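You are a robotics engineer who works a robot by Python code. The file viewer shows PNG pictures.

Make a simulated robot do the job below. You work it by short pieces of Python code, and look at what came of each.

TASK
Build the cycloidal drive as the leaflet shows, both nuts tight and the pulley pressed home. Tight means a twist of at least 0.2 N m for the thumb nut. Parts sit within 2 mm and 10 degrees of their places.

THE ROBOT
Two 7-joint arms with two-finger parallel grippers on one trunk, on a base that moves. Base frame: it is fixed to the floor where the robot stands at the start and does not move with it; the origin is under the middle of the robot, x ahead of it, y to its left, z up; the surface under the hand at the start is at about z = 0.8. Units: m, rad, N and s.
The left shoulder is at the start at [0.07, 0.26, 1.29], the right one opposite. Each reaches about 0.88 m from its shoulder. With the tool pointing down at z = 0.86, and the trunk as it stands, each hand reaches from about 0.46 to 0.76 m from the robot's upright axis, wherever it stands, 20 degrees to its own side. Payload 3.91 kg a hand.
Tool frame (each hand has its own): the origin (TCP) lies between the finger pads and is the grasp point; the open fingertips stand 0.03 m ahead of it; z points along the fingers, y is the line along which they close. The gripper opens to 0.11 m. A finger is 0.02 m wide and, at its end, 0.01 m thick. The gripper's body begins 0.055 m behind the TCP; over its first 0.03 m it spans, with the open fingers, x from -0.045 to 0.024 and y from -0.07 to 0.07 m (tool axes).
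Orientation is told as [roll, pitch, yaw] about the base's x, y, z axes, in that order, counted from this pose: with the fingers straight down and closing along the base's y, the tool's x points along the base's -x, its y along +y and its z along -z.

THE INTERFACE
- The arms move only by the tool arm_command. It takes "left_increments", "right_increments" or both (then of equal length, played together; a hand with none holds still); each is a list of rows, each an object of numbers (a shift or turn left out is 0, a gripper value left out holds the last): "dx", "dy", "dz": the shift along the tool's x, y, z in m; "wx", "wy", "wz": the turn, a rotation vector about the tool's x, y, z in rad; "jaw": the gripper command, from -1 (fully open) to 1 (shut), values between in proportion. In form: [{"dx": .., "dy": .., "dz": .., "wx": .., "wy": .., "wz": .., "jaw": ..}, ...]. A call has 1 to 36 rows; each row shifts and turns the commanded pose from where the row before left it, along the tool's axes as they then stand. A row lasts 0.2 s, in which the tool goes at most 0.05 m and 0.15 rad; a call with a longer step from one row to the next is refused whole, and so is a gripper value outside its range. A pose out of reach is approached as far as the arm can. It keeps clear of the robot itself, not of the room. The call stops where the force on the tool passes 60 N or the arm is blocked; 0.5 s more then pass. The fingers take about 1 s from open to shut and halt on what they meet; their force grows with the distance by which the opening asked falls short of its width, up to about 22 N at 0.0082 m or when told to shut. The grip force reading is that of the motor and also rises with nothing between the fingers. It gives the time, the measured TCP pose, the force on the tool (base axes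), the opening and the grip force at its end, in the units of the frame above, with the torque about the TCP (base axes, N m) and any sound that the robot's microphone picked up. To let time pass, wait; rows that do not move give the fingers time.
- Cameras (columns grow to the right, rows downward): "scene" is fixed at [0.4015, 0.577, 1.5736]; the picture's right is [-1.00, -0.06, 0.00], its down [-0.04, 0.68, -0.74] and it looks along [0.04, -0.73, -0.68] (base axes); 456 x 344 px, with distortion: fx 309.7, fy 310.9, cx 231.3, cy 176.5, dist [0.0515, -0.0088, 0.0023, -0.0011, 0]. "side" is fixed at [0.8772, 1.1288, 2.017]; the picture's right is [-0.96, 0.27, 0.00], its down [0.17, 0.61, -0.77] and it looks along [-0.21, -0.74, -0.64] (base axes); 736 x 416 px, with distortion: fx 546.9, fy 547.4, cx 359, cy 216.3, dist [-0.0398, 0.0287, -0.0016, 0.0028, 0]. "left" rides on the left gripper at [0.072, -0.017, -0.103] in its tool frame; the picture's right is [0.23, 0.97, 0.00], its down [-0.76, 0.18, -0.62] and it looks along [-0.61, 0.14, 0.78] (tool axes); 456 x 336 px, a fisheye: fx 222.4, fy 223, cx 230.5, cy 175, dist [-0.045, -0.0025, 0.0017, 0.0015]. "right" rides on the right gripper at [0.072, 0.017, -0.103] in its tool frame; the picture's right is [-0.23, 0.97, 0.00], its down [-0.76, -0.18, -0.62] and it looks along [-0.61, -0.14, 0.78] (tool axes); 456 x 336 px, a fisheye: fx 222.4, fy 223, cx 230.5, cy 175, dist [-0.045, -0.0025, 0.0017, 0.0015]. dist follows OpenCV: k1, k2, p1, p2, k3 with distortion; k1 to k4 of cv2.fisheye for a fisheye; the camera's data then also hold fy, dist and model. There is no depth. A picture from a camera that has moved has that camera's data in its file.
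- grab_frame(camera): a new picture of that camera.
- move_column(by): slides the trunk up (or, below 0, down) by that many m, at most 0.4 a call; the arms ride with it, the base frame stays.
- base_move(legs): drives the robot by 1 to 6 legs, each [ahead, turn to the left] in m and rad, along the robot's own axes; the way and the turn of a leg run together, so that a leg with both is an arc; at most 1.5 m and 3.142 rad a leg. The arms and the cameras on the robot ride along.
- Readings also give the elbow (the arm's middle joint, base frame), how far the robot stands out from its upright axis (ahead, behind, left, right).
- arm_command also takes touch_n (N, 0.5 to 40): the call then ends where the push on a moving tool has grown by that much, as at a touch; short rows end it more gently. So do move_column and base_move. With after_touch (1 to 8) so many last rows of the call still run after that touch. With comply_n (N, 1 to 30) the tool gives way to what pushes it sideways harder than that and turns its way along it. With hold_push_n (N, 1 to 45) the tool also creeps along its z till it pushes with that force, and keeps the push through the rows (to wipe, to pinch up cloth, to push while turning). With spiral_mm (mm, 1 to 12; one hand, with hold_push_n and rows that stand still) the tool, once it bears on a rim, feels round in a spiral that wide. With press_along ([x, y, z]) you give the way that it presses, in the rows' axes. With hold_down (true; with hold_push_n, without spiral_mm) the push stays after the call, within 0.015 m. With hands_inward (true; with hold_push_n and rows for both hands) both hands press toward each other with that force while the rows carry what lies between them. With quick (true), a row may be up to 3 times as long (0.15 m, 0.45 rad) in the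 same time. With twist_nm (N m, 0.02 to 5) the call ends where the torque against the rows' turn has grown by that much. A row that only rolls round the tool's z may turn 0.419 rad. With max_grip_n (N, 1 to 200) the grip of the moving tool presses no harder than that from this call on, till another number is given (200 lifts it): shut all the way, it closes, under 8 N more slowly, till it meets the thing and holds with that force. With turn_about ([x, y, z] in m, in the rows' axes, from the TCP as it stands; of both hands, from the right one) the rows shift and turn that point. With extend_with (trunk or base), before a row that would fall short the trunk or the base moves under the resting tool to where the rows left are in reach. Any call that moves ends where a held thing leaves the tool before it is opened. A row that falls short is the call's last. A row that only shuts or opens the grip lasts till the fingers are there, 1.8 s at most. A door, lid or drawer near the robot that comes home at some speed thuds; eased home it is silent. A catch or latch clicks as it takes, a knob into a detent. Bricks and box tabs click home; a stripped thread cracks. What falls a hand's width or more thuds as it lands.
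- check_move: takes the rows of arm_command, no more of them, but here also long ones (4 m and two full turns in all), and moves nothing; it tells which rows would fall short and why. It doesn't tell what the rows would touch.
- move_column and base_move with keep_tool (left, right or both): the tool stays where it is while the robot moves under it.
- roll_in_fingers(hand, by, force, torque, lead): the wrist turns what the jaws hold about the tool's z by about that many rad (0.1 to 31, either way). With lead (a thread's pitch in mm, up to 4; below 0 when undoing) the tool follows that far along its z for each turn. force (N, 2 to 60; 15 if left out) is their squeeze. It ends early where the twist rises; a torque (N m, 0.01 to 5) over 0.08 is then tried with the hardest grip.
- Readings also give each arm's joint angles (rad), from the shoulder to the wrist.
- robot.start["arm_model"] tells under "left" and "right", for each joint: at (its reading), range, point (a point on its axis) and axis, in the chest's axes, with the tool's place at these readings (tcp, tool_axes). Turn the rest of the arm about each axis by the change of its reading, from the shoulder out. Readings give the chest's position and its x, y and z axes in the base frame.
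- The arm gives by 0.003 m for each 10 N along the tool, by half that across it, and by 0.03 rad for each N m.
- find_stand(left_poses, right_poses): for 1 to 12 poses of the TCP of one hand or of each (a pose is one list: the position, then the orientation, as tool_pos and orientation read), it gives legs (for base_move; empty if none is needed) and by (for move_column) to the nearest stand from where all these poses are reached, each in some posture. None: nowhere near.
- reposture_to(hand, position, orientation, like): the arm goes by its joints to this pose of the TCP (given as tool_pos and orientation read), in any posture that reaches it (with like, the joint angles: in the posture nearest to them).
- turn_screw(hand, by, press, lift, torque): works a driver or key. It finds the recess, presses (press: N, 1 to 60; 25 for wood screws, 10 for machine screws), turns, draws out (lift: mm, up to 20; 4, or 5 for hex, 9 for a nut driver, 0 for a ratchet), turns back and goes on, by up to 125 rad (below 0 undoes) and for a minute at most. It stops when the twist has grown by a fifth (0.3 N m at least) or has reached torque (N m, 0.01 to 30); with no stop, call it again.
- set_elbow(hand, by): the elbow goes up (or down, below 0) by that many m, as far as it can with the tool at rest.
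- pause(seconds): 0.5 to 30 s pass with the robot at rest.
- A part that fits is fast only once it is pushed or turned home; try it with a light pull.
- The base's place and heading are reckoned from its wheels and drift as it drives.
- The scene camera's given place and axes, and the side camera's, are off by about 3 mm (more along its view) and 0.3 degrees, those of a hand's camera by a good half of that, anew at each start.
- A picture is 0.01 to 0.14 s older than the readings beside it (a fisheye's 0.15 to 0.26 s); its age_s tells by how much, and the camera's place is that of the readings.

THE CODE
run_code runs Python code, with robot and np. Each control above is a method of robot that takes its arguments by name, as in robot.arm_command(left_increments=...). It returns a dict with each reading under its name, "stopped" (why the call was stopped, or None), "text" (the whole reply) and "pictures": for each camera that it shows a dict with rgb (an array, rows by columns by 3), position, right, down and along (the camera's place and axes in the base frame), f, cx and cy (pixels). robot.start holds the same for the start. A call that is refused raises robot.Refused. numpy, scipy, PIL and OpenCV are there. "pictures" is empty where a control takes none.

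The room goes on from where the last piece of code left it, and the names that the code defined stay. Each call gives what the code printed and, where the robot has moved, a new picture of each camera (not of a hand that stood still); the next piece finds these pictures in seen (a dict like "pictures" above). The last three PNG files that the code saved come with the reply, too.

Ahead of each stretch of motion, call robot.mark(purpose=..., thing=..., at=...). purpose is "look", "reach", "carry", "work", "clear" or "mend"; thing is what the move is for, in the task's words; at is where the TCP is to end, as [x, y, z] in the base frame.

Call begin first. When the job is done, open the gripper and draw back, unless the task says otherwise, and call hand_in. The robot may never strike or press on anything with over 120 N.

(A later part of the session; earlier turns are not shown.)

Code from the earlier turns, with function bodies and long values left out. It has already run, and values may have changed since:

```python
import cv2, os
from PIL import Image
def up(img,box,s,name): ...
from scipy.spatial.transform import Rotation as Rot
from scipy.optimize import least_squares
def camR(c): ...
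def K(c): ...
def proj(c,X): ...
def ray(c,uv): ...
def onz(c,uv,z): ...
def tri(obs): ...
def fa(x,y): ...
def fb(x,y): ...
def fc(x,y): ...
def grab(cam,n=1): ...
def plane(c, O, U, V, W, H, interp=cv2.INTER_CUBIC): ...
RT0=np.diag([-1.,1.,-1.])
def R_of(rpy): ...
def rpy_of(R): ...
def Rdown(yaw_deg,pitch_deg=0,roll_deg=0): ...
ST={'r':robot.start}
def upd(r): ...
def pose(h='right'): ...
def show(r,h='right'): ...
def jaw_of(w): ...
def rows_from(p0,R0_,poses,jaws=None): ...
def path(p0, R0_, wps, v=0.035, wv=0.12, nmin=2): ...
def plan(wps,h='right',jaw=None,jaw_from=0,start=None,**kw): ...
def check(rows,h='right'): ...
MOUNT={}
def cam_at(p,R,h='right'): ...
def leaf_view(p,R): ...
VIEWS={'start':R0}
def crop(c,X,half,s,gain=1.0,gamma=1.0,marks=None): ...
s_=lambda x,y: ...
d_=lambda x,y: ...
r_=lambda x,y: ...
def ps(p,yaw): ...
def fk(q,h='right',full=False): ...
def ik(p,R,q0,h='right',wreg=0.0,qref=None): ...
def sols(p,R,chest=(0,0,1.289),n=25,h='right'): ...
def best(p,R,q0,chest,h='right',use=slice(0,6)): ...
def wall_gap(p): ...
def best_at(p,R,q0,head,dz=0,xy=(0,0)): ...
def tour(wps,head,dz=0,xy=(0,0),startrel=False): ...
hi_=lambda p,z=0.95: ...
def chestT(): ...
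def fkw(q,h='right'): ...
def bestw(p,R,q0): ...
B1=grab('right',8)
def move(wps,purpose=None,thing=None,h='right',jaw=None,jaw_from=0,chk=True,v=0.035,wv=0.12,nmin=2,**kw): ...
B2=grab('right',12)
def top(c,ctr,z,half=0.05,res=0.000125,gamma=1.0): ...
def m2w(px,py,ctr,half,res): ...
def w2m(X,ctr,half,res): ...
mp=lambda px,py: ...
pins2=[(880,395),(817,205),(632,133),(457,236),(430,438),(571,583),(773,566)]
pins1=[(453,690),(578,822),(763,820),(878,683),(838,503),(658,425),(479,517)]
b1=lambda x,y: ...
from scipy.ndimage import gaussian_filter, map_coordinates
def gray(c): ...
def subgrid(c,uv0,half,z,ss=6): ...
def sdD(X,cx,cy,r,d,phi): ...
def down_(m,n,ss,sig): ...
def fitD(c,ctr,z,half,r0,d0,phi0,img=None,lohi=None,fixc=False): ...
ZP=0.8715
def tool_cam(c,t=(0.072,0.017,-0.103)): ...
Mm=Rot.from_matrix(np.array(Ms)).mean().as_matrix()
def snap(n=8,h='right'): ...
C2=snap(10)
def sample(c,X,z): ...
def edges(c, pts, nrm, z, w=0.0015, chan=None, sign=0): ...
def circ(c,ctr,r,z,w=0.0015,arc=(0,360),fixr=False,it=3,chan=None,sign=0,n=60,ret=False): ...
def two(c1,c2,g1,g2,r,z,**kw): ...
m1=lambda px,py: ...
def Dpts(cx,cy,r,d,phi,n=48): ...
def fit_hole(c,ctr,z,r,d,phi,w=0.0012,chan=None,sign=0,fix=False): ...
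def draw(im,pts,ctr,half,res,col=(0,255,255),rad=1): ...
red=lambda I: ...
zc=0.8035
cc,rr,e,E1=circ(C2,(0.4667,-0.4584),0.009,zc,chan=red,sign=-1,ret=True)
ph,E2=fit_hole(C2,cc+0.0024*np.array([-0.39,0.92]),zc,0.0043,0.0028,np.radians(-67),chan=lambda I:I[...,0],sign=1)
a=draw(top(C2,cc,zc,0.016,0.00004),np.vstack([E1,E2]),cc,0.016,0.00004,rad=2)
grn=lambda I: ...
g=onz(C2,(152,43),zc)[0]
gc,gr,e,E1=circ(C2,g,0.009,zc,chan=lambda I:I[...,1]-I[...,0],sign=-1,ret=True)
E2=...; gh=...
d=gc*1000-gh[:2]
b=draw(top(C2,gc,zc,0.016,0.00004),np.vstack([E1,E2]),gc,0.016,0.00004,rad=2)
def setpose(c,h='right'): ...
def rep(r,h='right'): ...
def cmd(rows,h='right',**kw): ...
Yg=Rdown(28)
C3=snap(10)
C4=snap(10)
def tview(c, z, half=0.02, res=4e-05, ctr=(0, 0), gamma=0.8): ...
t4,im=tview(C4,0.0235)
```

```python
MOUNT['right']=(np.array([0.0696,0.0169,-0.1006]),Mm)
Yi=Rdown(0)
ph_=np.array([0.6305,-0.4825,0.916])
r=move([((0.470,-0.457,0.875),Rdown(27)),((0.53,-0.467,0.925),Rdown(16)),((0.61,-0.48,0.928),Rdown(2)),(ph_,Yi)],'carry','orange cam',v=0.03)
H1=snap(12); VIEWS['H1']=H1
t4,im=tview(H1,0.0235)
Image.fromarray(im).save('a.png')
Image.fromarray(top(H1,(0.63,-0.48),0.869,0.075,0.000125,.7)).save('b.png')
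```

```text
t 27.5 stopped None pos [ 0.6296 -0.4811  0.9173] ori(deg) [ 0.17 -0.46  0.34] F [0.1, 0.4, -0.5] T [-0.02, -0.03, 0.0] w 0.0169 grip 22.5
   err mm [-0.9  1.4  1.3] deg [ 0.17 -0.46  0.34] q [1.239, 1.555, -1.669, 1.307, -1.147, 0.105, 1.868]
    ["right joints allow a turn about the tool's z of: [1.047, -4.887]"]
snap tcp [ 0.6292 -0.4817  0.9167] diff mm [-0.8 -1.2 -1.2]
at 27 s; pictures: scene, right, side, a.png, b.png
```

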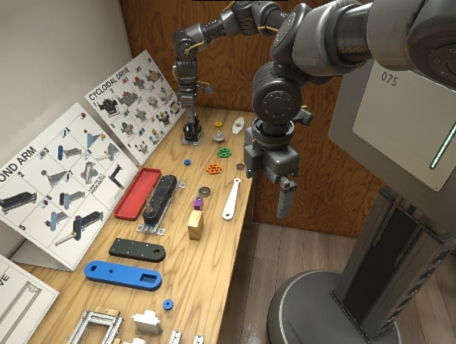

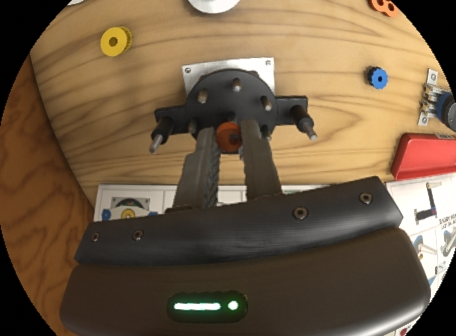

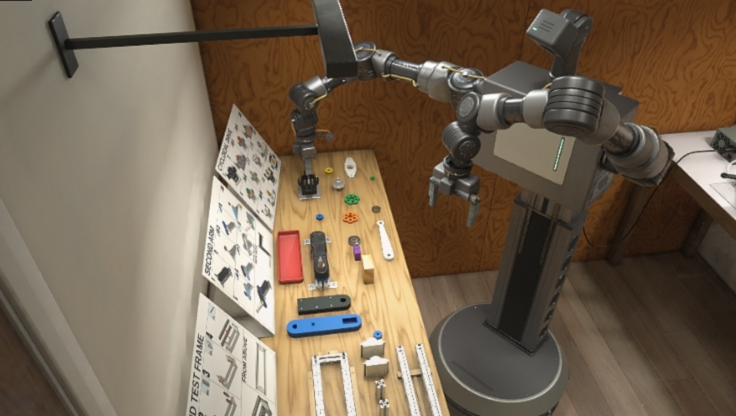

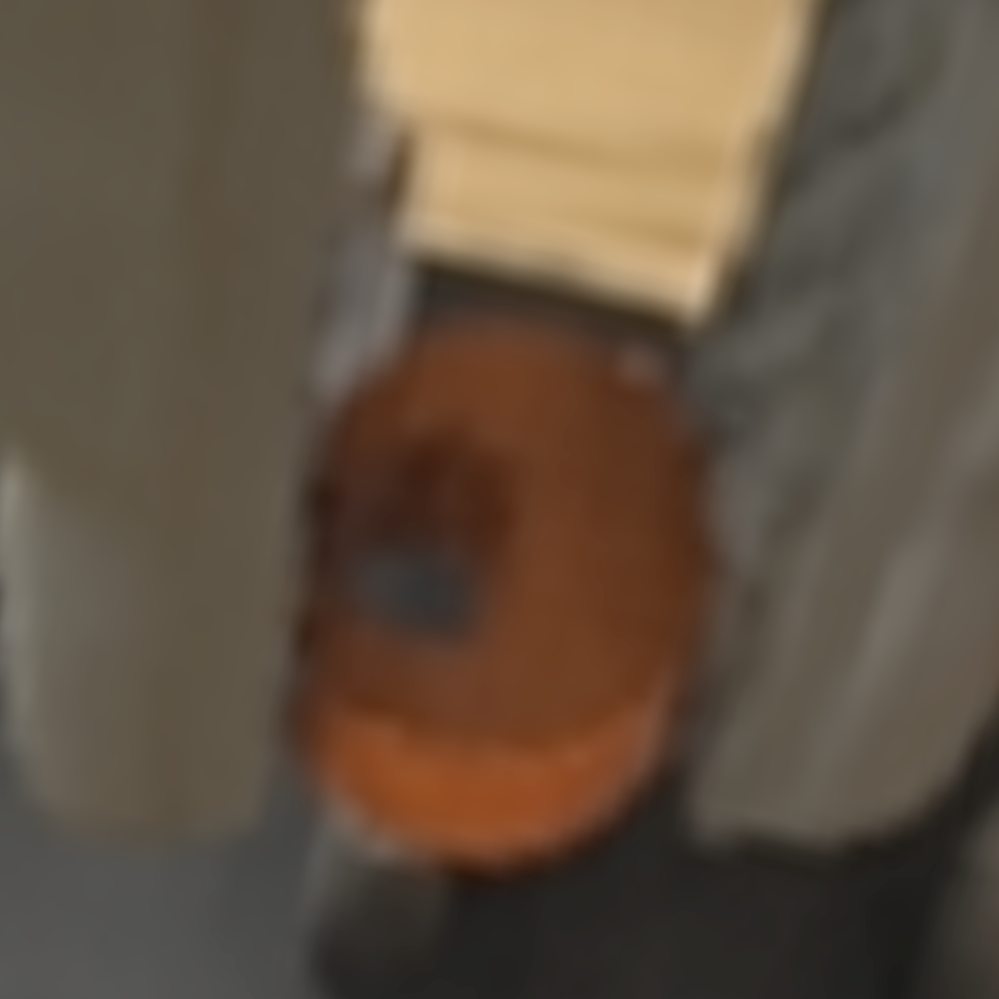

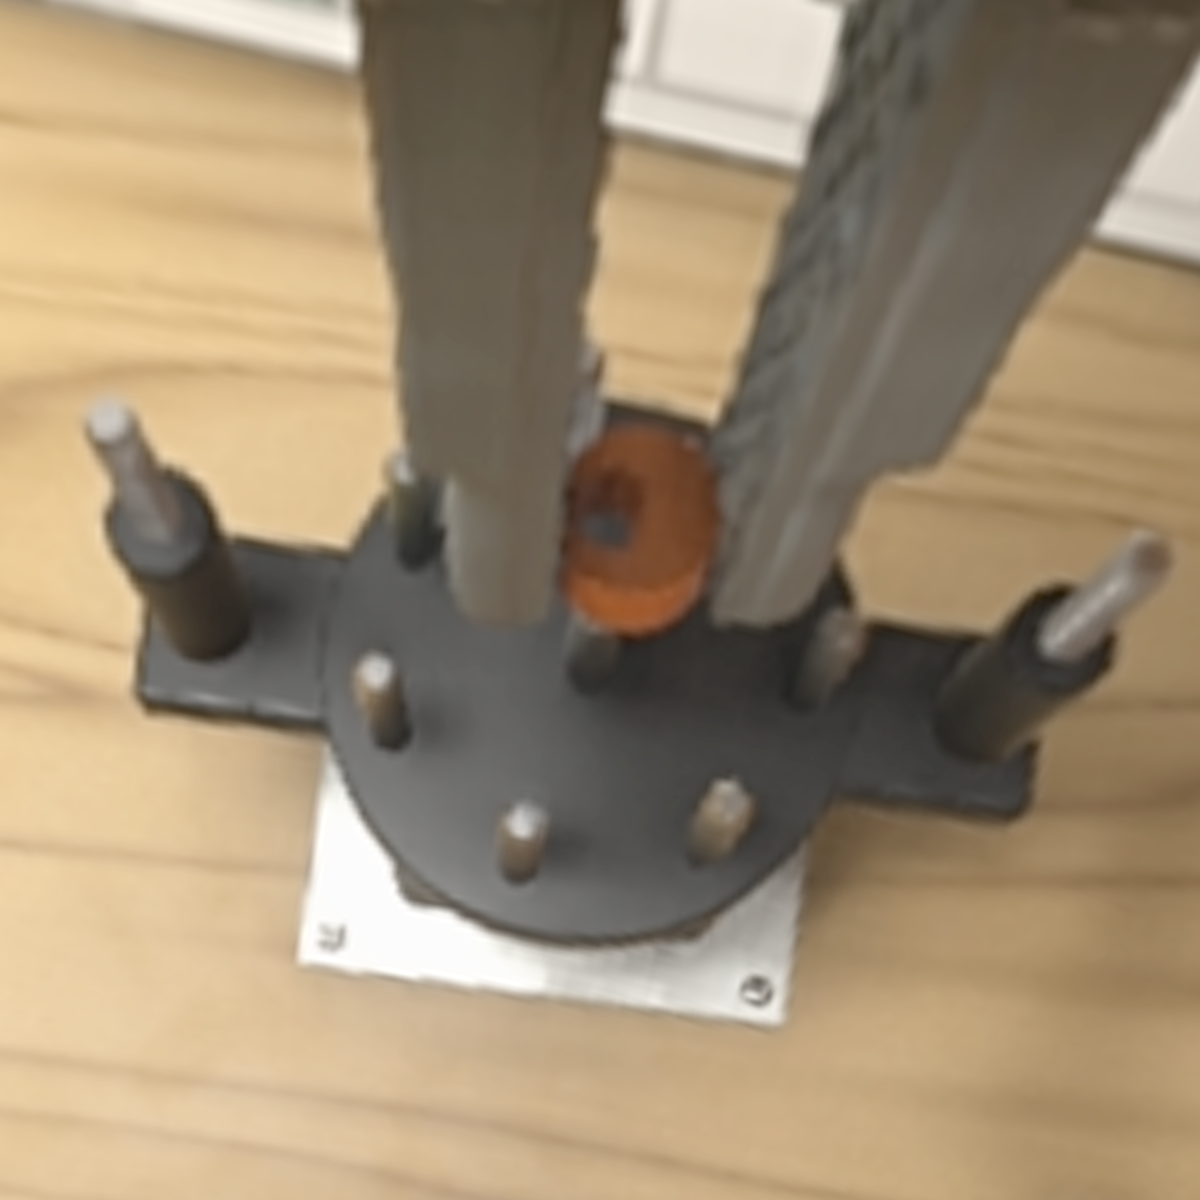

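```python
def recam(c):
    d=dict(c); R=camR(c).T@Mm; p=np.array(c['position'])-R@np.array([0.072,0.017,-0.103]); d.update(cam_at(p,R)); d['tcp']=p; d['R']=R; return d
B1c,B2c=recam(B1),recam(B2)
def uvmap(c,px,py,ctr,z,half,res): return proj(c,np.r_[m2w(px,py,ctr,half,res),z])[0]
hm=lambda px,py:uvmap(H1,px,py,(0.63,-0.48),0.869,0.075,0.000125)
b2=lambda px,py:proj(B2,mp(px,py))[0]
OBS={'B1':{**{f'p{i}':b1(*a) for i,a in enumerate(pins1)},'sn':b1(1098,597),'sf':b1(240,797),'qn':b1(1070,562),'qf':b1(278,752),'c0':b1(424,437),'c1':b1(862,325),'c2':b1(940,680)},
     'B2':{**{f'p{i}':b2(*a) for i,a in enumerate(pins2)},'sn':b2(123,257),'sf':b2(1218,402),'qn':b2(212,303),'qf':b2(1095,420),'c0':b2(786,601),'c1':b2(421,553)},
     'H1':{'p0':hm(841,632),'p4':hm(377,667),'p5':hm(526,818),'p6':hm(730,796),'sn':hm(110,422),'sf':hm(1148,552),'qn':hm(160,522),'qf':hm(1058,641),'c0':hm(757,991),'c1':hm(331,937)}}
CAM={'B1':B1c,'B2':B2c,'H1':H1}
FZ={'p':(0.869,0.0018),'s':(0.899,0.0023),'q':(0.880,0.0066),'c':(0.806,0.0025)}
def refine(c,obs,show_=True):
    out={};tiles=[]
    for k,uv in obs.items():
        z,r=FZ[k[0]]; g=onz(c,uv,z)[0]
        if k[0]=='q': cc,_,e,E=circ(c,g,r,z,w=0.001,ret=True)
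        elif k[0]=='c': cc,E=g[:2],g[None,:2]
        else: cc,_,e,E=circ(c,g,r,z,w=0.0008,ret=True,chan=lambda I:I[...,2],sign=-1,fixr=True)
        out[k]=proj(c,np.r_[cc,z])[0]
        if show_: tiles.append(draw(draw(top(c,g,z,0.008,0.000125,.6),E,g,0.008,0.000125,rad=0),cc,g,0.008,0.000125,(255,0,0),1))
    return out,tiles
OB2={};rowsI=[]
for v in OBS:
    OB2[v],t=refine(CAM[v],OBS[v]); t+= [np.zeros_like(t[0])]*(14-len(t)); rowsI+= [np.hstack(t[:7]),np.hstack(t[7:14])]
    print(v,{k:np.round(OB2[v][k]-OBS[v][k],1).tolist() for k in OBS[v]})
Image.fromarray(cv2.resize(np.vstack(rowsI),None,fx=1.5,fy=1.5)).save('a.png')
```

```text
B1 {'p0': [-1.1, 0.4], 'p1': [0.3, 0.2], 'p2': [0.2, -0.2], 'p3': [0.3, 0.4], 'p4': [-0.1, 0.5], 'p5': [-0.3, 0.3], 'p6': [-0.2, 0.3], 'sn': [0.4, -0.0], 'sf': [0.8, 0.8], 'qn': [-0.1, 0.5], 'qf': [-0.0, 0.6], 'c0': [-0.0, 0.0], 'c1': [0.0, -0.0], 'c2': [0.0, 0.0]}
B2 {'p0': [-1.2, 0.4], 'p1': [-0.3, 0.1], 'p2': [0.4, -0.4], 'p3': [0.1, -0.5], 'p4': [0.0, -0.1], 'p5': [-0.3, -0.4], 'p6': [-0.3, 0.1], 'sn': [0.7, 0.6], 'sf': [-0.1, 2.1], 'qn': [0.4, 0.2], 'qf': [-0.2, 0.4], 'c0': [-0.0, 0.0], 'c1': [-0.0, 0.0]}
H1 {'p0': [1.1, -0.9], 'p4': [0.2, -0.7], 'p5': [0.4, -0.8], 'p6': [0.8, -0.0], 'sn': [0.6, 0.6], 'sf': [0.5, -0.1], 'qn': [0.1, -0.1], 'qf': [-0.2, 0.0], 'c0': [0.0, 0.0], 'c1': [-0.0, 0.0]}
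at 27 s; pictures: a.png
```

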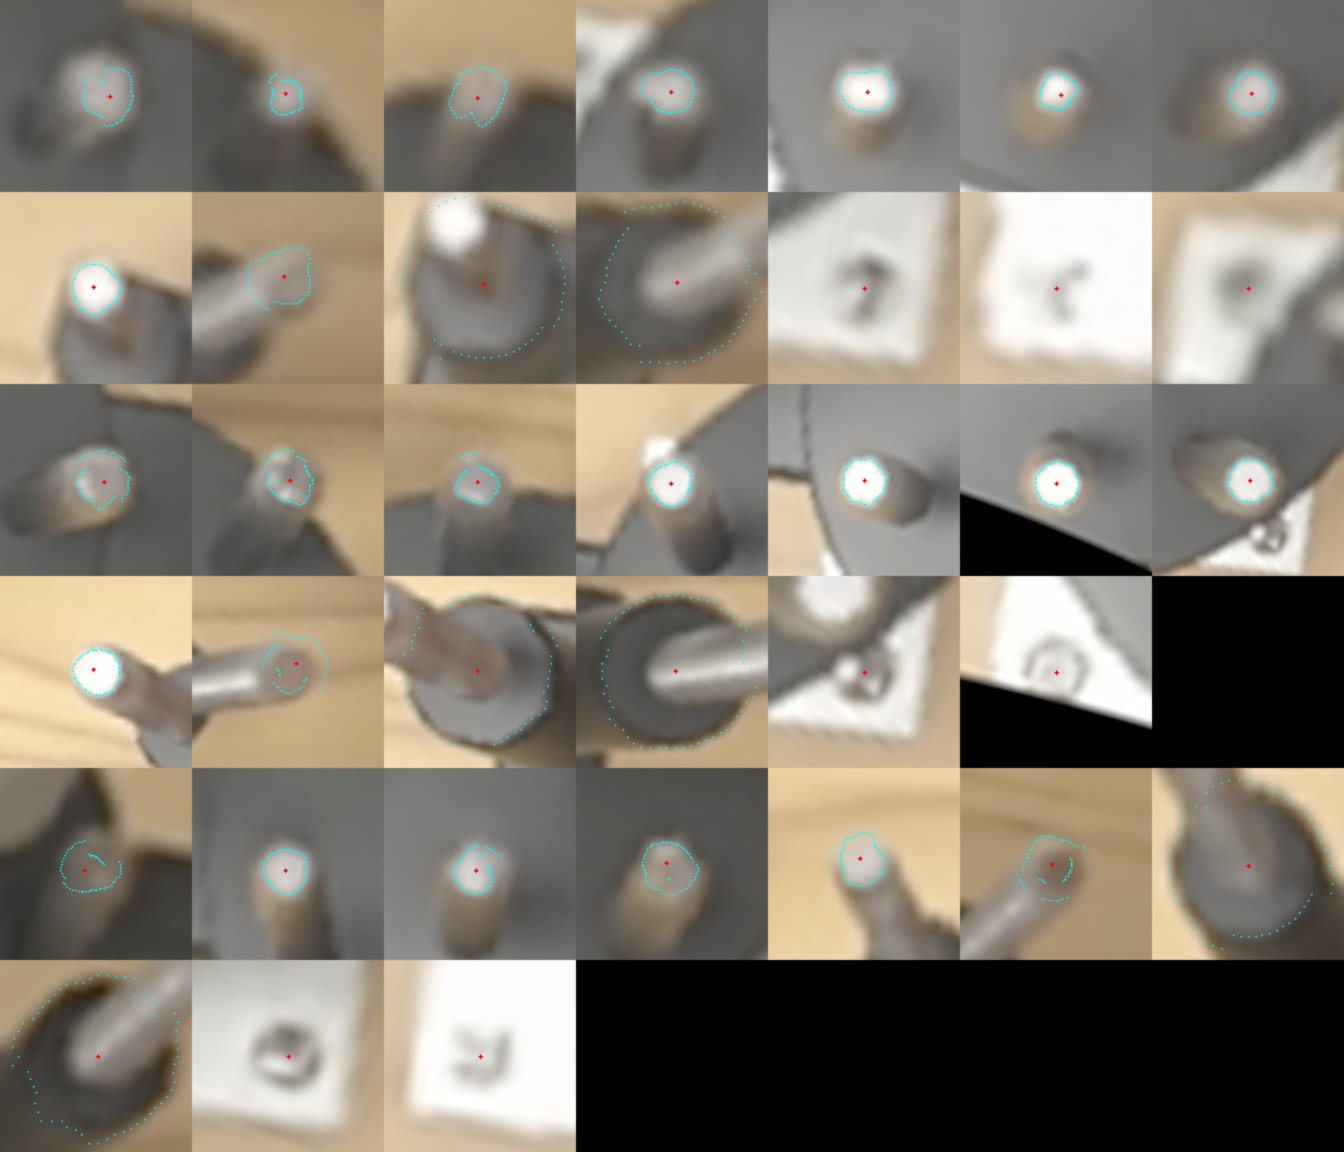

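```python
def base_pts(m):
    x,y,yaw,Rp,zp,Ss,zs,zq,Cc,zc_=m
    u=np.array([np.cos(yaw),np.sin(yaw),0]); v=np.array([-u[1],u[0],0]); o=np.array([x,y,0]); ez=np.array([0,0,1.])
    d={f'p{i}':o+Rp*(np.cos(i*2*np.pi/7)*u+np.sin(i*2*np.pi/7)*v)+zp*ez for i in range(7)}
    d.update(sf=o+Ss*u+zs*ez,sn=o-Ss*u+zs*ez,qf=o+Ss*u+zq*ez,qn=o-Ss*u+zq*ez,
      c0=o+Cc*(u-v)+zc_*ez,c1=o+Cc*(-u-v)+zc_*ez,c2=o+Cc*(-u+v)+zc_*ez,c3=o+Cc*(u+v)+zc_*ez)
    return d
def pert(c,d):
    Q=Rot.from_rotvec(d[3:6]).as_matrix(); e=dict(c); A=camR(c)@Q.T
    e.update(position=np.array(c['position'])+d[:3],right=A[0],down=A[1],along=A[2])
    if 'R' in c: e['R']=Q@c['R']; e['tcp']=e['position']-e['R']@MOUNT['right'][0]
    return e
OBF={v:{k:((np.array(OBS[v][k])+OB2[v][k])/2 if k not in('p0','sf') else np.array(OBS[v][k])) for k in OBS[v]} for v in OBS}
def bundle(OBF,CAM,m0):
    vs=list(OBF)
    def f(x):
        pts=base_pts(x[:10]); res=[]
        for i,v in enumerate(vs):
            d=x[10+6*i:16+6*i]; c=pert(CAM[v],d); ks=list(OBF[v])
            res+=list(((proj(c,[pts[k] for k in ks])-np.array([OBF[v][k] for k in ks]))/0.35).ravel())
            res+=list(d[:3]/0.0009)+list(d[3:]/0.004)
        return np.array(res)
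    s=least_squares(f,np.r_[m0,np.zeros(6*len(vs))],x_scale=0.001,loss='soft_l1')
    cov=np.linalg.inv(s.jac.T@s.jac)
    print('model',s.x[:10],'yaw',np.degrees(s.x[2]),'\n sd mm',np.sqrt(np.diag(cov))[:10]*1000,'rms',np.sqrt(np.mean(s.fun**2)))
    for i,v in enumerate(vs): print(v,np.round(s.x[10+6*i:13+6*i]*1000,2),np.round(np.degrees(s.x[13+6*i:16+6*i]),2))
    return s.x[:10],{v:pert(CAM[v],s.x[10+6*i:16+6*i]) for i,v in enumerate(vs)}
BM,CF=bundle(OBF,CAM,[0.63,-0.48,np.radians(-97.6),0.03,0.869,0.055,0.899,0.88,0.033,0.806])
for v in ('C4','H1'):
    t,_=tview(VIEWS[v],0.0235)
    cc,rr,e,E1=circ(t,(-0.0015,-0.0003),0.0086,-0.0235,ret=True,w=0.001,arc=[(-60,50),(130,240)])
    hh,E2=fit_hole(t,cc+np.array([0.0003,0.0025]),-0.0235,0.0043,0.0028,np.radians(-96),chan=lambda I:I[...,0],sign=1,fix=True); d=cc*1000-hh[:2]
    print(v,cc*1000,rr*1000,e,'hole',hh[:2],np.degrees(hh[4]),'ecc',np.linalg.norm(d),np.degrees(np.arctan2(d[1],d[0])))
    Image.fromarray(draw(top(t,(0,0),-0.0235,0.014,0.00004,.7),np.vstack([E1,E2]),(0,0),0.014,0.00004,rad=2)).save(v+'.png')
```

```text
model [ 0.6287 -0.4802 -1.7018  0.0295  0.8712  0.0544  0.8945  0.8751  0.0356  0.8158] yaw -97.50638932640643 
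 sd mm [0.9437 0.6994 2.856  0.39   2.006  0.7069 1.7075 1.944  0.5107 2.9981] rms 2.147690550039178
B1 [ 1.23 -0.25 -0.11] [-0.16 -0.02  0.07]
B2 [-0.05  0.1   0.19] [-0.22  0.68  0.  ]
H1 [-1.04  0.15 -0.08] [ 0.03 -0.11 -0.05]
C4 [-1.6408 -0.1723] 8.76165414729505 0.07499688148907335 hole [-1.3968  2.8642] -108.29444678208066 ecc 3.046317437660607 -94.59393967676289
H1 [-1.3728 -0.3014] 8.815241128181794 0.17258479996748022 hole [-1.4794  2.7103] -112.67923906367412 ecc 3.0136577898932515 -87.97288542575956
at 27 s; pictures: C4.png, H1.png
```

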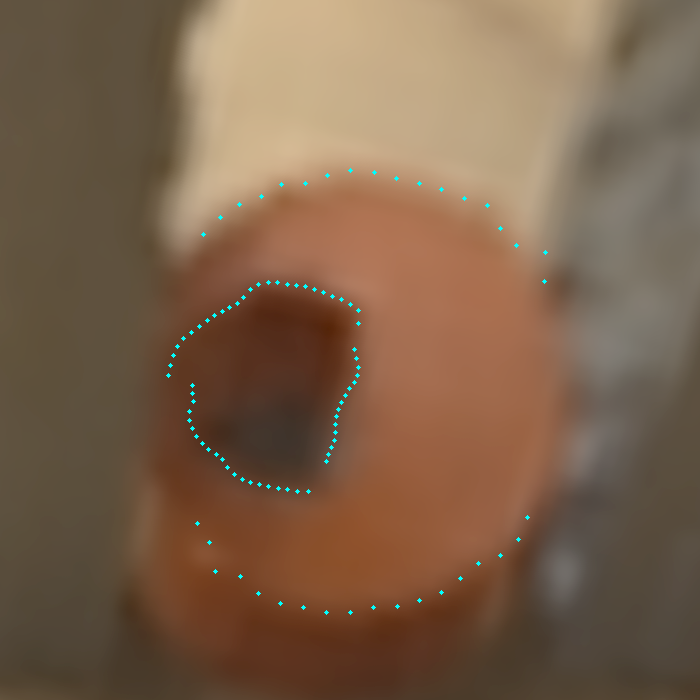

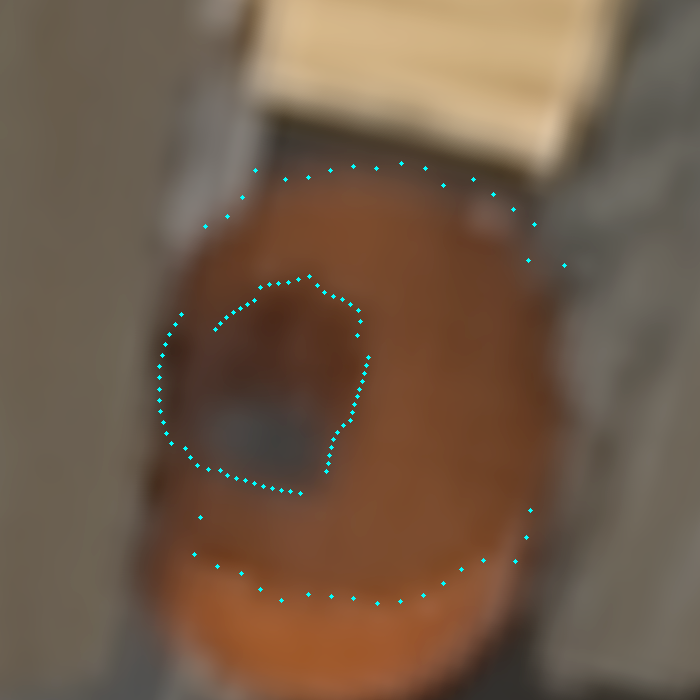

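```python
def base_pts(m):
    x,y,yaw,Rp,zp,Ss,zs,zq,Cu,zc_,Cv=m
    u=np.array([np.cos(yaw),np.sin(yaw),0]); v=np.array([-u[1],u[0],0]); o=np.array([x,y,0]); ez=np.array([0,0,1.])
    d={f'p{i}':o+Rp*(np.cos(i*2*np.pi/7)*u+np.sin(i*2*np.pi/7)*v)+zp*ez for i in range(7)}
    d.update(sf=o+Ss*u+zs*ez,sn=o-Ss*u+zs*ez,qf=o+Ss*u+zq*ez,qn=o-Ss*u+zq*ez,
      c0=o+Cu*u-Cv*v+zc_*ez,c1=o-Cu*u-Cv*v+zc_*ez,c2=o-Cu*u+Cv*v+zc_*ez,c3=o+Cu*u+Cv*v+zc_*ez)
    return d
def bundle(OBF,CAM,m0,verbose=True):
    vs=list(OBF); nm=len(m0)
    def f(x):
        pts=base_pts(x[:nm]); res=[]
        for i,v in enumerate(vs):
            d=x[nm+6*i:nm+6+6*i]; c=pert(CAM[v],d); ks=list(OBF[v])
            res+=list(((proj(c,[pts[k] for k in ks])-np.array([OBF[v][k] for k in ks]))/0.35).ravel())
            res+=list(d[:3]/0.0009)+list(d[3:]/0.004)
        return np.array(res)
    s=least_squares(f,np.r_[m0,np.zeros(6*len(vs))],x_scale=0.001,loss='soft_l1')
    cov=np.linalg.inv(s.jac.T@s.jac)
    print('model',s.x[:nm],'yaw',np.degrees(s.x[2]),'\n sd mm',np.sqrt(np.diag(cov))[:nm]*1000,'rms',np.sqrt(np.mean(s.fun**2)))
    CF={v:pert(CAM[v],s.x[nm+6*i:nm+6+6*i]) for i,v in enumerate(vs)}; pts=base_pts(s.x[:nm])
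    for i,v in enumerate(vs):
        print(v,np.round(s.x[nm+6*i:nm+3+6*i]*1000,2),np.round(np.degrees(s.x[nm+3+6*i:nm+6+6*i]),2))
        if verbose: print('   ',{k:np.round(proj(CF[v],pts[k])[0]-OBF[v][k],1).tolist() for k in OBF[v]})
    return s.x[:nm],CF
BM,CF=bundle(OBF,CAM,[0.63,-0.48,np.radians(-97.6),0.03,0.869,0.055,0.899,0.88,0.035,0.806,0.035])
t,_=tview(C3,0.0235)
cc,rr,e,E1=circ(t,(-0.0015,0.002),0.0086,-0.0235,ret=True,w=0.001)
hh,E2=fit_hole(t,cc+np.array([0.0003,0.0025]),-0.0235,0.0043,0.0028,np.radians(-96),chan=lambda I:I[...,0],sign=1,fix=True); d=cc*1000-hh[:2]
print(cc*1000,rr*1000,e,'hole',hh[:2],np.degrees(hh[4]),'ecc',np.linalg.norm(d),np.degrees(np.arctan2(d[1],d[0])))
Image.fromarray(draw(top(t,(0,0),-0.0235,0.014,0.00004,.7),np.vstack([E1,E2]),(0,0),0.014,0.00004,rad=2)).save('a.png')
```

```text
model [ 0.6296 -0.4798 -1.7023  0.0295  0.8713  0.0545  0.8942  0.8749  0.0383  0.805   0.0337] yaw -97.53633594078728 
 sd mm [0.9114 0.6903 2.8592 0.3718 1.9194 0.6719 1.6363 1.8591 0.5683 3.1237 0.4726] rms 0.7795045580014672
B1 [ 1.34 -0.47  0.05] [ 0.06 -0.24  0.08]
    {'p0': [-0.0, 0.6], 'p1': [-0.3, -0.1], 'p2': [-0.5, -0.2], 'p3': [-0.1, -0.2], 'p4': [-0.0, 0.2], 'p5': [-0.2, 0.3], 'p6': [0.5, -0.1], 'sn': [-0.0, -0.3], 'sf': [-0.0, 0.6], 'qn': [0.1, 0.1], 'qf': [0.5, -0.2], 'c0': [-0.1, -0.3], 'c1': [0.2, -0.0], 'c2': [0.5, 0.1]}
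B2 [-0.31  0.04  0.03] [ 0.06 -0.01 -0.01]
    {'p0': [-0.6, 0.0], 'p1': [-0.2, 0.3], 'p2': [0.3, -0.1], 'p3': [-0.1, -0.3], 'p4': [-0.0, -0.0], 'p5': [0.3, -0.1], 'p6': [0.6, -0.0], 'sn': [-0.3, -0.1], 'sf': [-0.2, 0.4], 'qn': [-0.1, 0.0], 'qf': [-0.0, 0.1], 'c0': [0.3, -0.1], 'c1': [0.3, 0.0]}
H1 [-0.52  0.42 -0.07] [ 0.11 -0.22 -0.04]
    {'p0': [0.0, 0.9], 'p4': [-0.3, -0.1], 'p5': [0.4, 0.0], 'p6': [-0.4, -0.7], 'sn': [0.1, -0.1], 'sf': [-0.2, -0.4], 'qn': [0.1, 0.1], 'qf': [0.2, 0.2], 'c0': [0.2, -0.0], 'c1': [-0.1, 0.4]}
[-1.4525  2.67  ] 8.791243637770835 0.13881529301873374 hole [-1.2928  5.164 ] -97.63664862781916 ecc 2.499113396267589 -93.66352799958413
at 27 s; pictures: a.png
```

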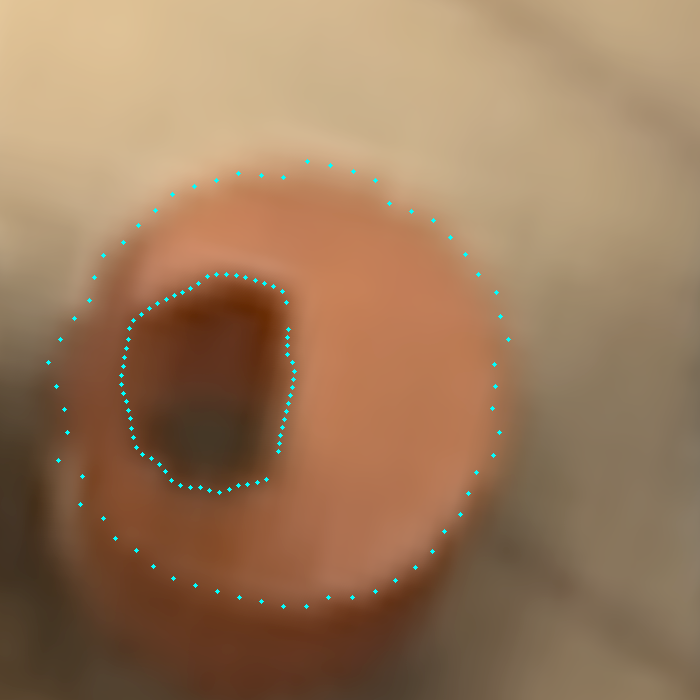

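```python
def bundle2(OBF,CAM,m0,prior):
    vs=list(OBF); nm=len(m0)
    def f(x):
        pts=base_pts(x[:nm]); res=[(x[i]-a)/s for i,(a,s) in prior.items()]
        for i,v in enumerate(vs):
            d=x[nm+6*i:nm+6+6*i]; c=pert(CAM[v],d); ks=list(OBF[v])
            res+=list(((proj(c,[pts[k] for k in ks])-np.array([OBF[v][k] for k in ks]))/0.35).ravel())
            res+=list(d[:3]/0.0009)+list(d[3:]/0.003)
        return np.array(res)
    s=least_squares(f,np.r_[m0,np.zeros(6*len(vs))],x_scale=0.001,loss='soft_l1')
    print('model',s.x[:nm],'yaw',np.degrees(s.x[2]),'rms',np.sqrt(np.mean(s.fun**2)))
    for i,v in enumerate(vs): print(v,np.round(s.x[nm+6*i:nm+3+6*i]*1000,2),np.round(np.degrees(s.x[nm+3+6*i:nm+6+6*i]),2))
    return s.x[:nm],{v:pert(CAM[v],s.x[nm+6*i:nm+6+6*i]) for i,v in enumerate(vs)}
BM,CF=bundle2(OBF,CAM,BM,{5:(0.055,0.0001)})
BP=base_pts(BM); AX=BM[:2].copy()
# platform level and shaft top from the views
for z in (0.846,0.849,0.852):
    print(z,[np.round(np.r_[(a[0]-AX)*1000,a[1]*1000],2).tolist() for a in (circ(CF['B1'],AX,0.0375,z,w=0.003),circ(CF['B2'],AX,0.0375,z,w=0.003),circ(CF['H1'],AX,0.0375,z,w=0.003,arc=(110,250)))])
print(tri([(CF['B2'],proj(B2,(0.6279-0.00063,-0.4798+0.0002,ZP))[0]),(CF['B1'],proj(B1,(0.6252-0.00011,-0.4793+0.00016,ZP))[0])]))
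print([onz(CF['B2'],proj(B2,(0.6279-0.00063,-0.4798+0.0002,ZP))[0],z)[0][:2]-AX for z in (0.870,0.867,0.864)])
def inhand(xy,z): return np.array([-xy[0],xy[1],z])   # map coords -> tool coords
def held_at(c,t): return c['tcp']+c['R']@t
hole_t=inhand((-0.0014,0.0026),0.0305)
print('hole bottom now',held_at(CF['H1'],hole_t),'axis',AX,np.degrees(rpy_of(CF['H1']['R'])))
```

```text
model [ 0.6298 -0.48   -1.7022  0.0298  0.8699  0.055   0.893   0.8736  0.0387  0.8027  0.034 ] yaw -97.52602084048061 rms 0.7920961941007391
B1 [ 1.49 -0.34  0.44] [ 0.05 -0.17  0.06]
B2 [-0.23 -0.06 -0.41] [ 0.05 -0.   -0.  ]
H1 [-0.69  0.42 -0.02] [ 0.09 -0.12 -0.04]
0.846 [[0.52, -0.52, 39.29], [0.31, -0.42, 39.54], [-1.66, 0.1, 37.95]]
0.849 [[-0.03, -0.09, 38.77], [-0.09, -0.2, 38.61], [-2.88, 0.36, 37.29]]
0.852 [[-0.59, 0.33, 38.26], [-0.47, 0.01, 37.69], [-4.19, 0.64, 36.56]]
(array([ 0.6285, -0.4792,  0.8748]), [array([ 0.63, -0.14]), array([-0.31,  0.09])])
[array([-0.0006,  0.0001]), array([-0.0001, -0.0002]), array([ 0.0003, -0.0004])]
hole bottom now [ 0.6276 -0.4784  0.8863] axis [ 0.6298 -0.48  ] [ 0.2991 -0.5812  0.2733]
at 27 s; pictures: none, as the robot has not moved
```

```python
def hp(im,s=10):
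    g=np.log(im.astype(np.float32).mean(2)+12); return g-gaussian_filter(g,s)
def patch(c,X,half,res): 
    n=int(round(2*half/res))+1; i,j=np.meshgrid(np.arange(n),np.arange(n))
    return sample(c,np.stack([X[0]+half-j*res,X[1]+half-i*res],-1),X[2])
def track(c,ref,pts,half=0.0045,srch=0.004,res=0.00015,thr=0.6):
    out={}
    for k,X in pts.items():
        uv=proj(c,X)[0]; uvr=proj(ref,X)[0]
        if not(6<uv[0]<450 and 6<uv[1]<330 and 6<uvr[1]): continue
        m=int(round(srch/res)); h=int(round(half/res))*res
        a=hp(patch(ref,X,h+m*res,res),14)[m:-m,m:-m]; b=hp(patch(c,X,h+m*res,res),14)
        Cc=cv2.matchTemplate(b.astype(np.float32),a.astype(np.float32),cv2.TM_CCOEFF_NORMED)
        j,i=np.unravel_index(Cc.argmax(),Cc.shape)
        if Cc[j,i]<thr or i in(0,2*m) or j in(0,2*m): continue
        di=0.5*(Cc[j,i-1]-Cc[j,i+1])/(Cc[j,i-1]-2*Cc[j,i]+Cc[j,i+1]); dj=0.5*(Cc[j-1,i]-Cc[j+1,i])/(Cc[j-1,i]-2*Cc[j,i]+Cc[j+1,i])
        out[k]=(proj(c,X+np.array([-(j+dj-m)*res,-(i+di-m)*res,0]))[0],float(Cc[j,i]))
    return out
def pnp(c,obs,pts,sr=0.0025,quiet=False):
    ks=list(obs); U=np.array([obs[k] for k in ks]); X=np.array([pts[k] for k in ks])
    def cm(d):
        Q=Rot.from_rotvec(d[3:]).as_matrix(); e=dict(c); e.update(cam_at(c['tcp']+d[:3],Q@c['R'])); e['tcp']=c['tcp']+d[:3]; e['R']=Q@c['R']; return e
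    f=lambda d:np.r_[((proj(cm(d),X)-U)/0.3).ravel(),d[:3]/0.0015,d[3:]/sr]
    s=least_squares(f,np.zeros(6),x_scale=0.001,loss='cauchy'); e=cm(s.x)
    if not quiet: print('pnp shift mm',np.round(s.x[:3]*1000,2),'deg',np.round(np.degrees(s.x[3:]),2),'n',len(ks),{k:float(np.round(np.linalg.norm(a),1)) for k,a in zip(ks,proj(e,X)-U)})
    return e
def locate(c,ref,pts,**kw):
    o=track(c,ref,pts,**kw); e=pnp(c,{k:v[0] for k,v in o.items()},pts,quiet=True)
    o=track(e,ref,pts,srch=0.0012); return pnp(c,{k:v[0] for k,v in o.items()},pts)
hw=lambda px,py,z:onz(CF['H1'],hm(px,py),z)[0]
TP={k:BP[k] for k in ('p4','p5','p6','p0','sn','sf','qn','qf','c0','c1')}
TP.update(k0=hw(783,1022,0.8025),k1=hw(301,961,0.8025),a0=hw(140,690,0.849),a1=hw(1025,800,0.849))
def goto_held(c,t,target,R,**kw):
    setpose(c); return move([(np.array(target)-R@t,R)],**kw)
Yi=Rdown(0.7)
r=goto_held(CF['H1'],hole_t,np.r_[AX,0.869],Yi,purpose='carry',thing='orange cam',v=0.008)
H2=locate(snap(10),CF['H1'],TP); VIEWS['H2']=H2
print('hole bottom',held_at(H2,hole_t),(held_at(H2,hole_t)[:2]-AX)*1000,np.degrees(rpy_of(H2['R'])))
Image.fromarray(draw(top(H2,AX,0.87,0.075,0.000125,.7),onz(H2,proj(H2,list(TP.values())),0.87)[:,:2],AX,0.075,0.000125,(255,0,0),2)).save('a.png')
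```

```text
t 28.7 stopped None pos [ 0.6317 -0.4844  0.9009] ori(deg) [-0.34  0.34  0.63] F [0.7, -0.1, 0.7] T [0.0, -0.01, 0.03] w 0.0169 grip 21.6
   err mm [ 0.45 -1.83  1.4 ] deg [-0.35  0.34 -0.07] q [1.204, 1.522, -1.689, 1.26, -1.107, 0.122, 1.855]
    ["right joints allow a turn about the tool's z of: [1.047, -4.887]"]
snap tcp [ 0.6313 -0.4845  0.9006] diff mm [-0.7 -0.2 -0.7]
pnp shift mm [-0.35  1.2   2.27] deg [ 0.22 -0.39 -0.57] n 14 {'p4': 0.4, 'p5': 0.7, 'p6': 0.6, 'p0': 0.5, 'sn': 0.2, 'sf': 0.3, 'qn': 0.2, 'qf': 0.2, 'c0': 0.1, 'c1': 0.3, 'k0': 0.0, 'k1': 0.8, 'a0': 0.2, 'a1': 0.1}
hole bottom [ 0.6296 -0.4808  0.8723] [-0.1897 -0.7607] [-0.0817 -0.0953  0.0985]
at 29 s; pictures: scene, right, side, a.png
```

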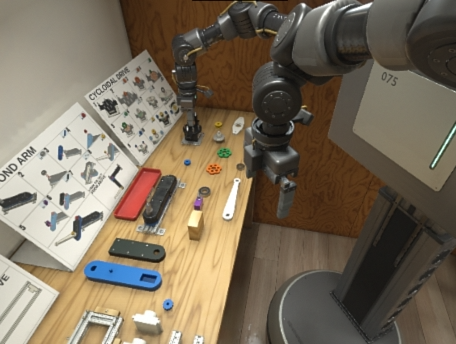

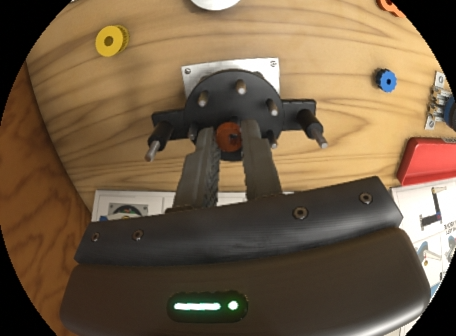

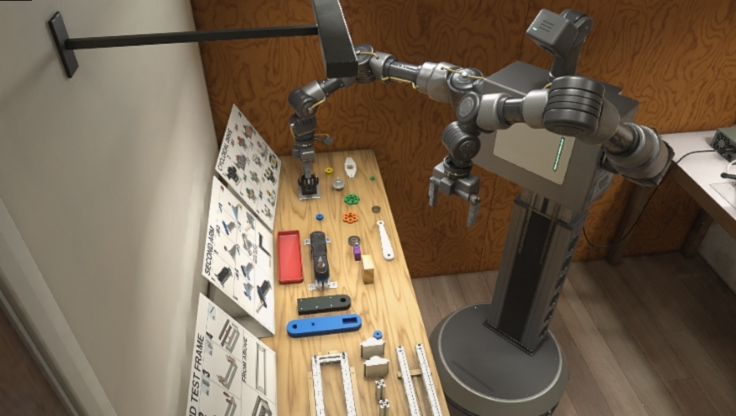

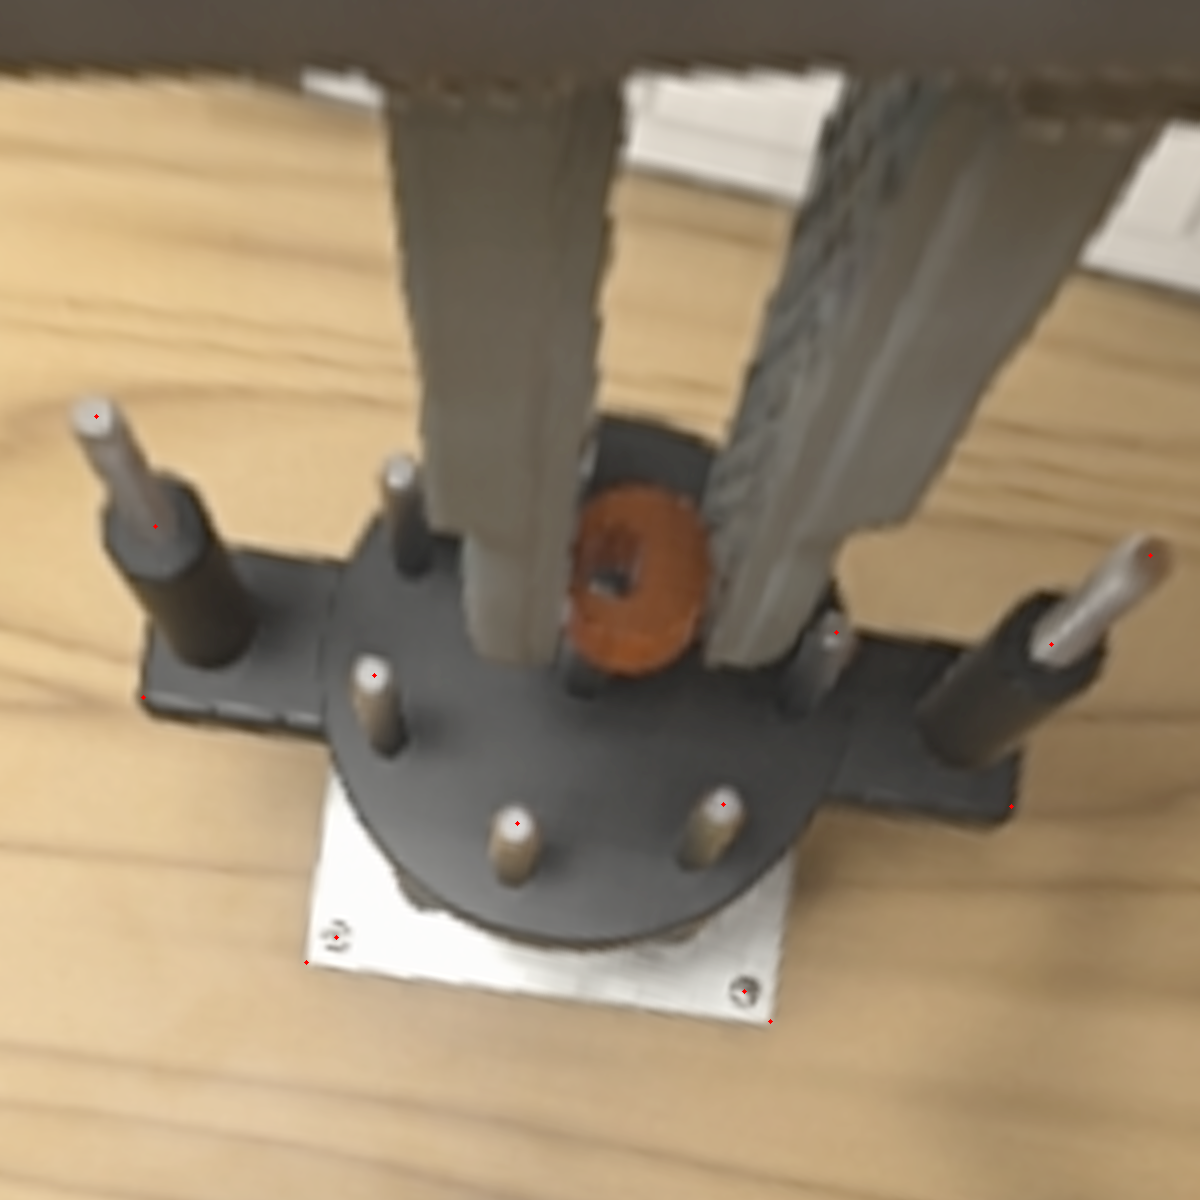

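```python
robot.mark(purpose='work',thing='orange cam',at=[0.631,-0.4826,0.880])
rows=[{'dz':0.002,'dy':0.0003,'dx':-0.0001}]*2+[{'dz':0.001}]*7+[{'dz':0.0015}]*10
r=cmd(rows,touch_n=4)
H3=locate(snap(8),H2,TP); VIEWS['H3']=H3
print('hole bottom',held_at(H3,hole_t),(held_at(H3,hole_t)[:2]-AX)*1000,np.degrees(rpy_of(H3['R'])))
Image.fromarray(top(H3,AX,0.866,0.04,0.00008,.7)).save('a.png')
```

```text
t 29.6 stopped stopped in row 2 (right hand): the force on the tool changed by as much as was asked; the commanded pose now lies on the row's line, as far along as the tool got pos [ 0.6334 -0.4836  0.9007] ori(deg) [-0.17  0.34  0.8 ] F [0.5, 1.2, -0.8] T [0.05, 0.04, 0.04] w 0.0169 grip 21.7
    ["right joints allow a turn about the tool's z of: [1.047, -4.887]", "stopped in row 2 (right hand): the force on the tool changed by as much as was asked; the commanded pose now lies on the row's line, as far along as the tool got"]
snap tcp [ 0.6323 -0.4833  0.9003] diff mm [-2.2  0.5 -0.9]
pnp shift mm [-1.13  0.51  0.14] deg [-0.12 -0.16 -0.04] n 14 {'p4': 0.2, 'p5': 0.3, 'p6': 0.2, 'p0': 0.2, 'sn': 0.2, 'sf': 0.1, 'qn': 0.1, 'qf': 0.2, 'c0': 0.5, 'c1': 0.2, 'k0': 0.1, 'k1': 0.2, 'a0': 0.1, 'a1': 0.1}
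hole bottom [ 0.6297 -0.4804  0.8699] [-0.1422 -0.3926] [-0.2827  0.0959  0.7091]
at 30 s; pictures: scene, side, a.png
```

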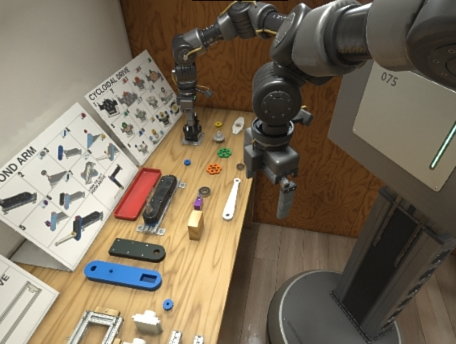

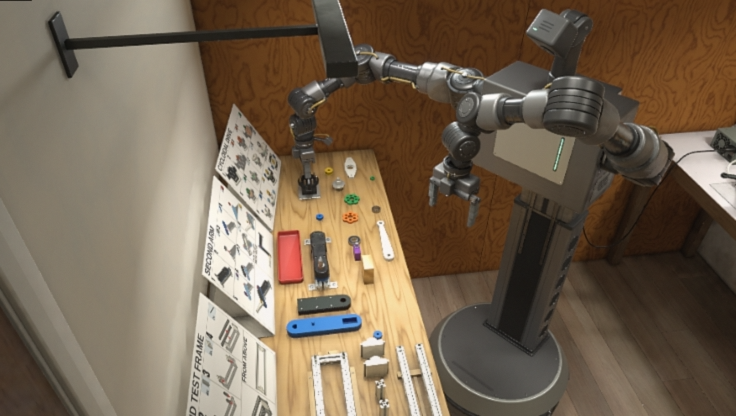

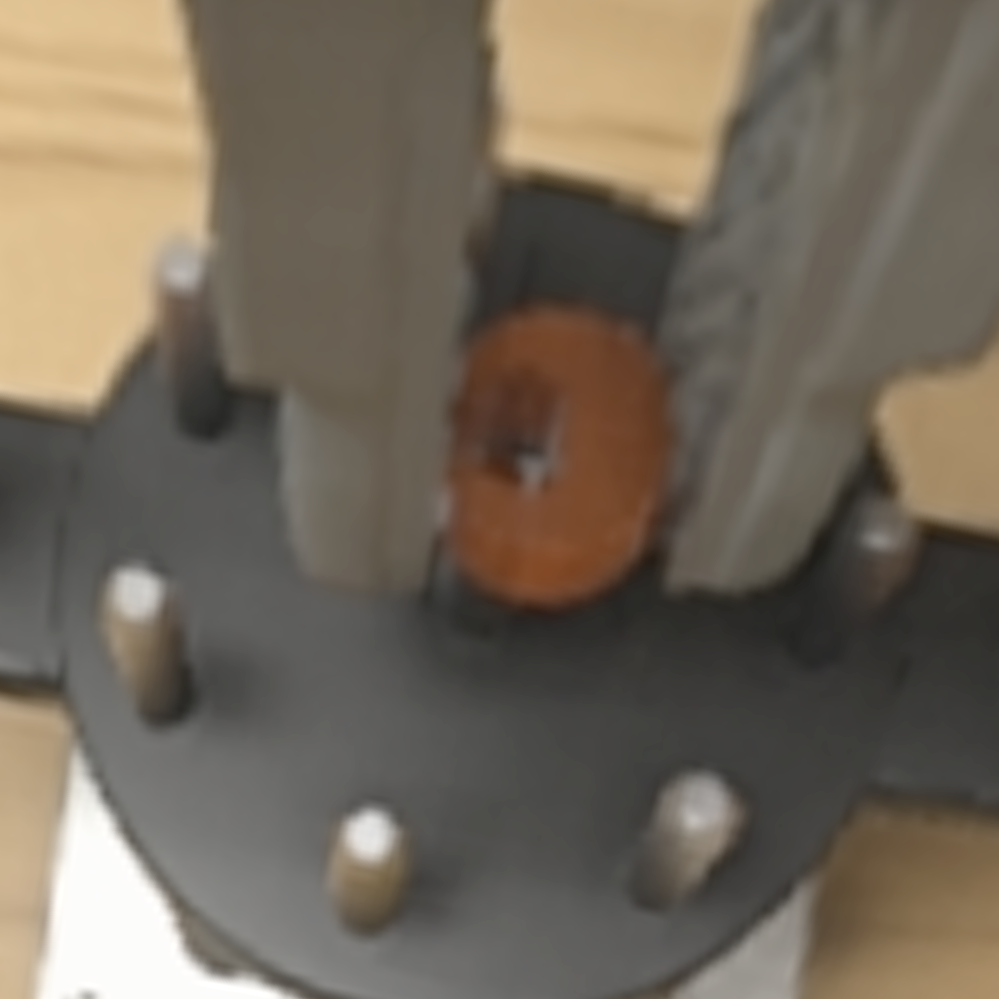

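```python
r=cmd([{'dz':0.0007}]*8+[{'dz':0.0015}]*10,touch_n=7,comply_n=2)
H4=locate(snap(8),H3,TP); VIEWS['H4']=H4
print('hole bottom',held_at(H4,hole_t),(held_at(H4,hole_t)[:2]-AX)*1000,np.degrees(rpy_of(H4['R'])))
Image.fromarray(top(H4,AX,0.866,0.04,0.00008,.7)).save('a.png')
```

```text
t 31.2 stopped stopped in row 6 (right hand): the force on the tool changed by as much as was asked; the commanded pose now lies on the row's line, as far along as the tool got pos [ 0.6333 -0.4843  0.9008] ori(deg) [-0.29  0.17  0.63] F [0.5, -0.1, 0.3] T [0.0, 0.02, -0.03] w 0.0169 grip 21.8
    ["right joints allow a turn about the tool's z of: [1.047, -4.887]", "stopped in row 6 (right hand): the force on the tool changed by as much as was asked; the commanded pose now lies on the row's line, as far along as the tool got"]
snap tcp [ 0.6331 -0.4847  0.9004] diff mm [-0.5 -0.8 -0.8]
pnp shift mm [-1.76  1.19  0.25] deg [-0.23 -0.13 -0.06] n 14 {'p4': 0.2, 'p5': 0.2, 'p6': 0.3, 'p0': 0.2, 'sn': 0.2, 'sf': 0.2, 'qn': 0.1, 'qf': 0.2, 'c0': 0.2, 'c1': 0.2, 'k0': 0.0, 'k1': 0.3, 'a0': 0.2, 'a1': 0.2}
hole bottom [ 0.6298 -0.4812  0.8701] [ 0.0262 -1.2018] [-0.4624  0.0838  0.6321]
at 31 s; pictures: scene, side, a.png
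```

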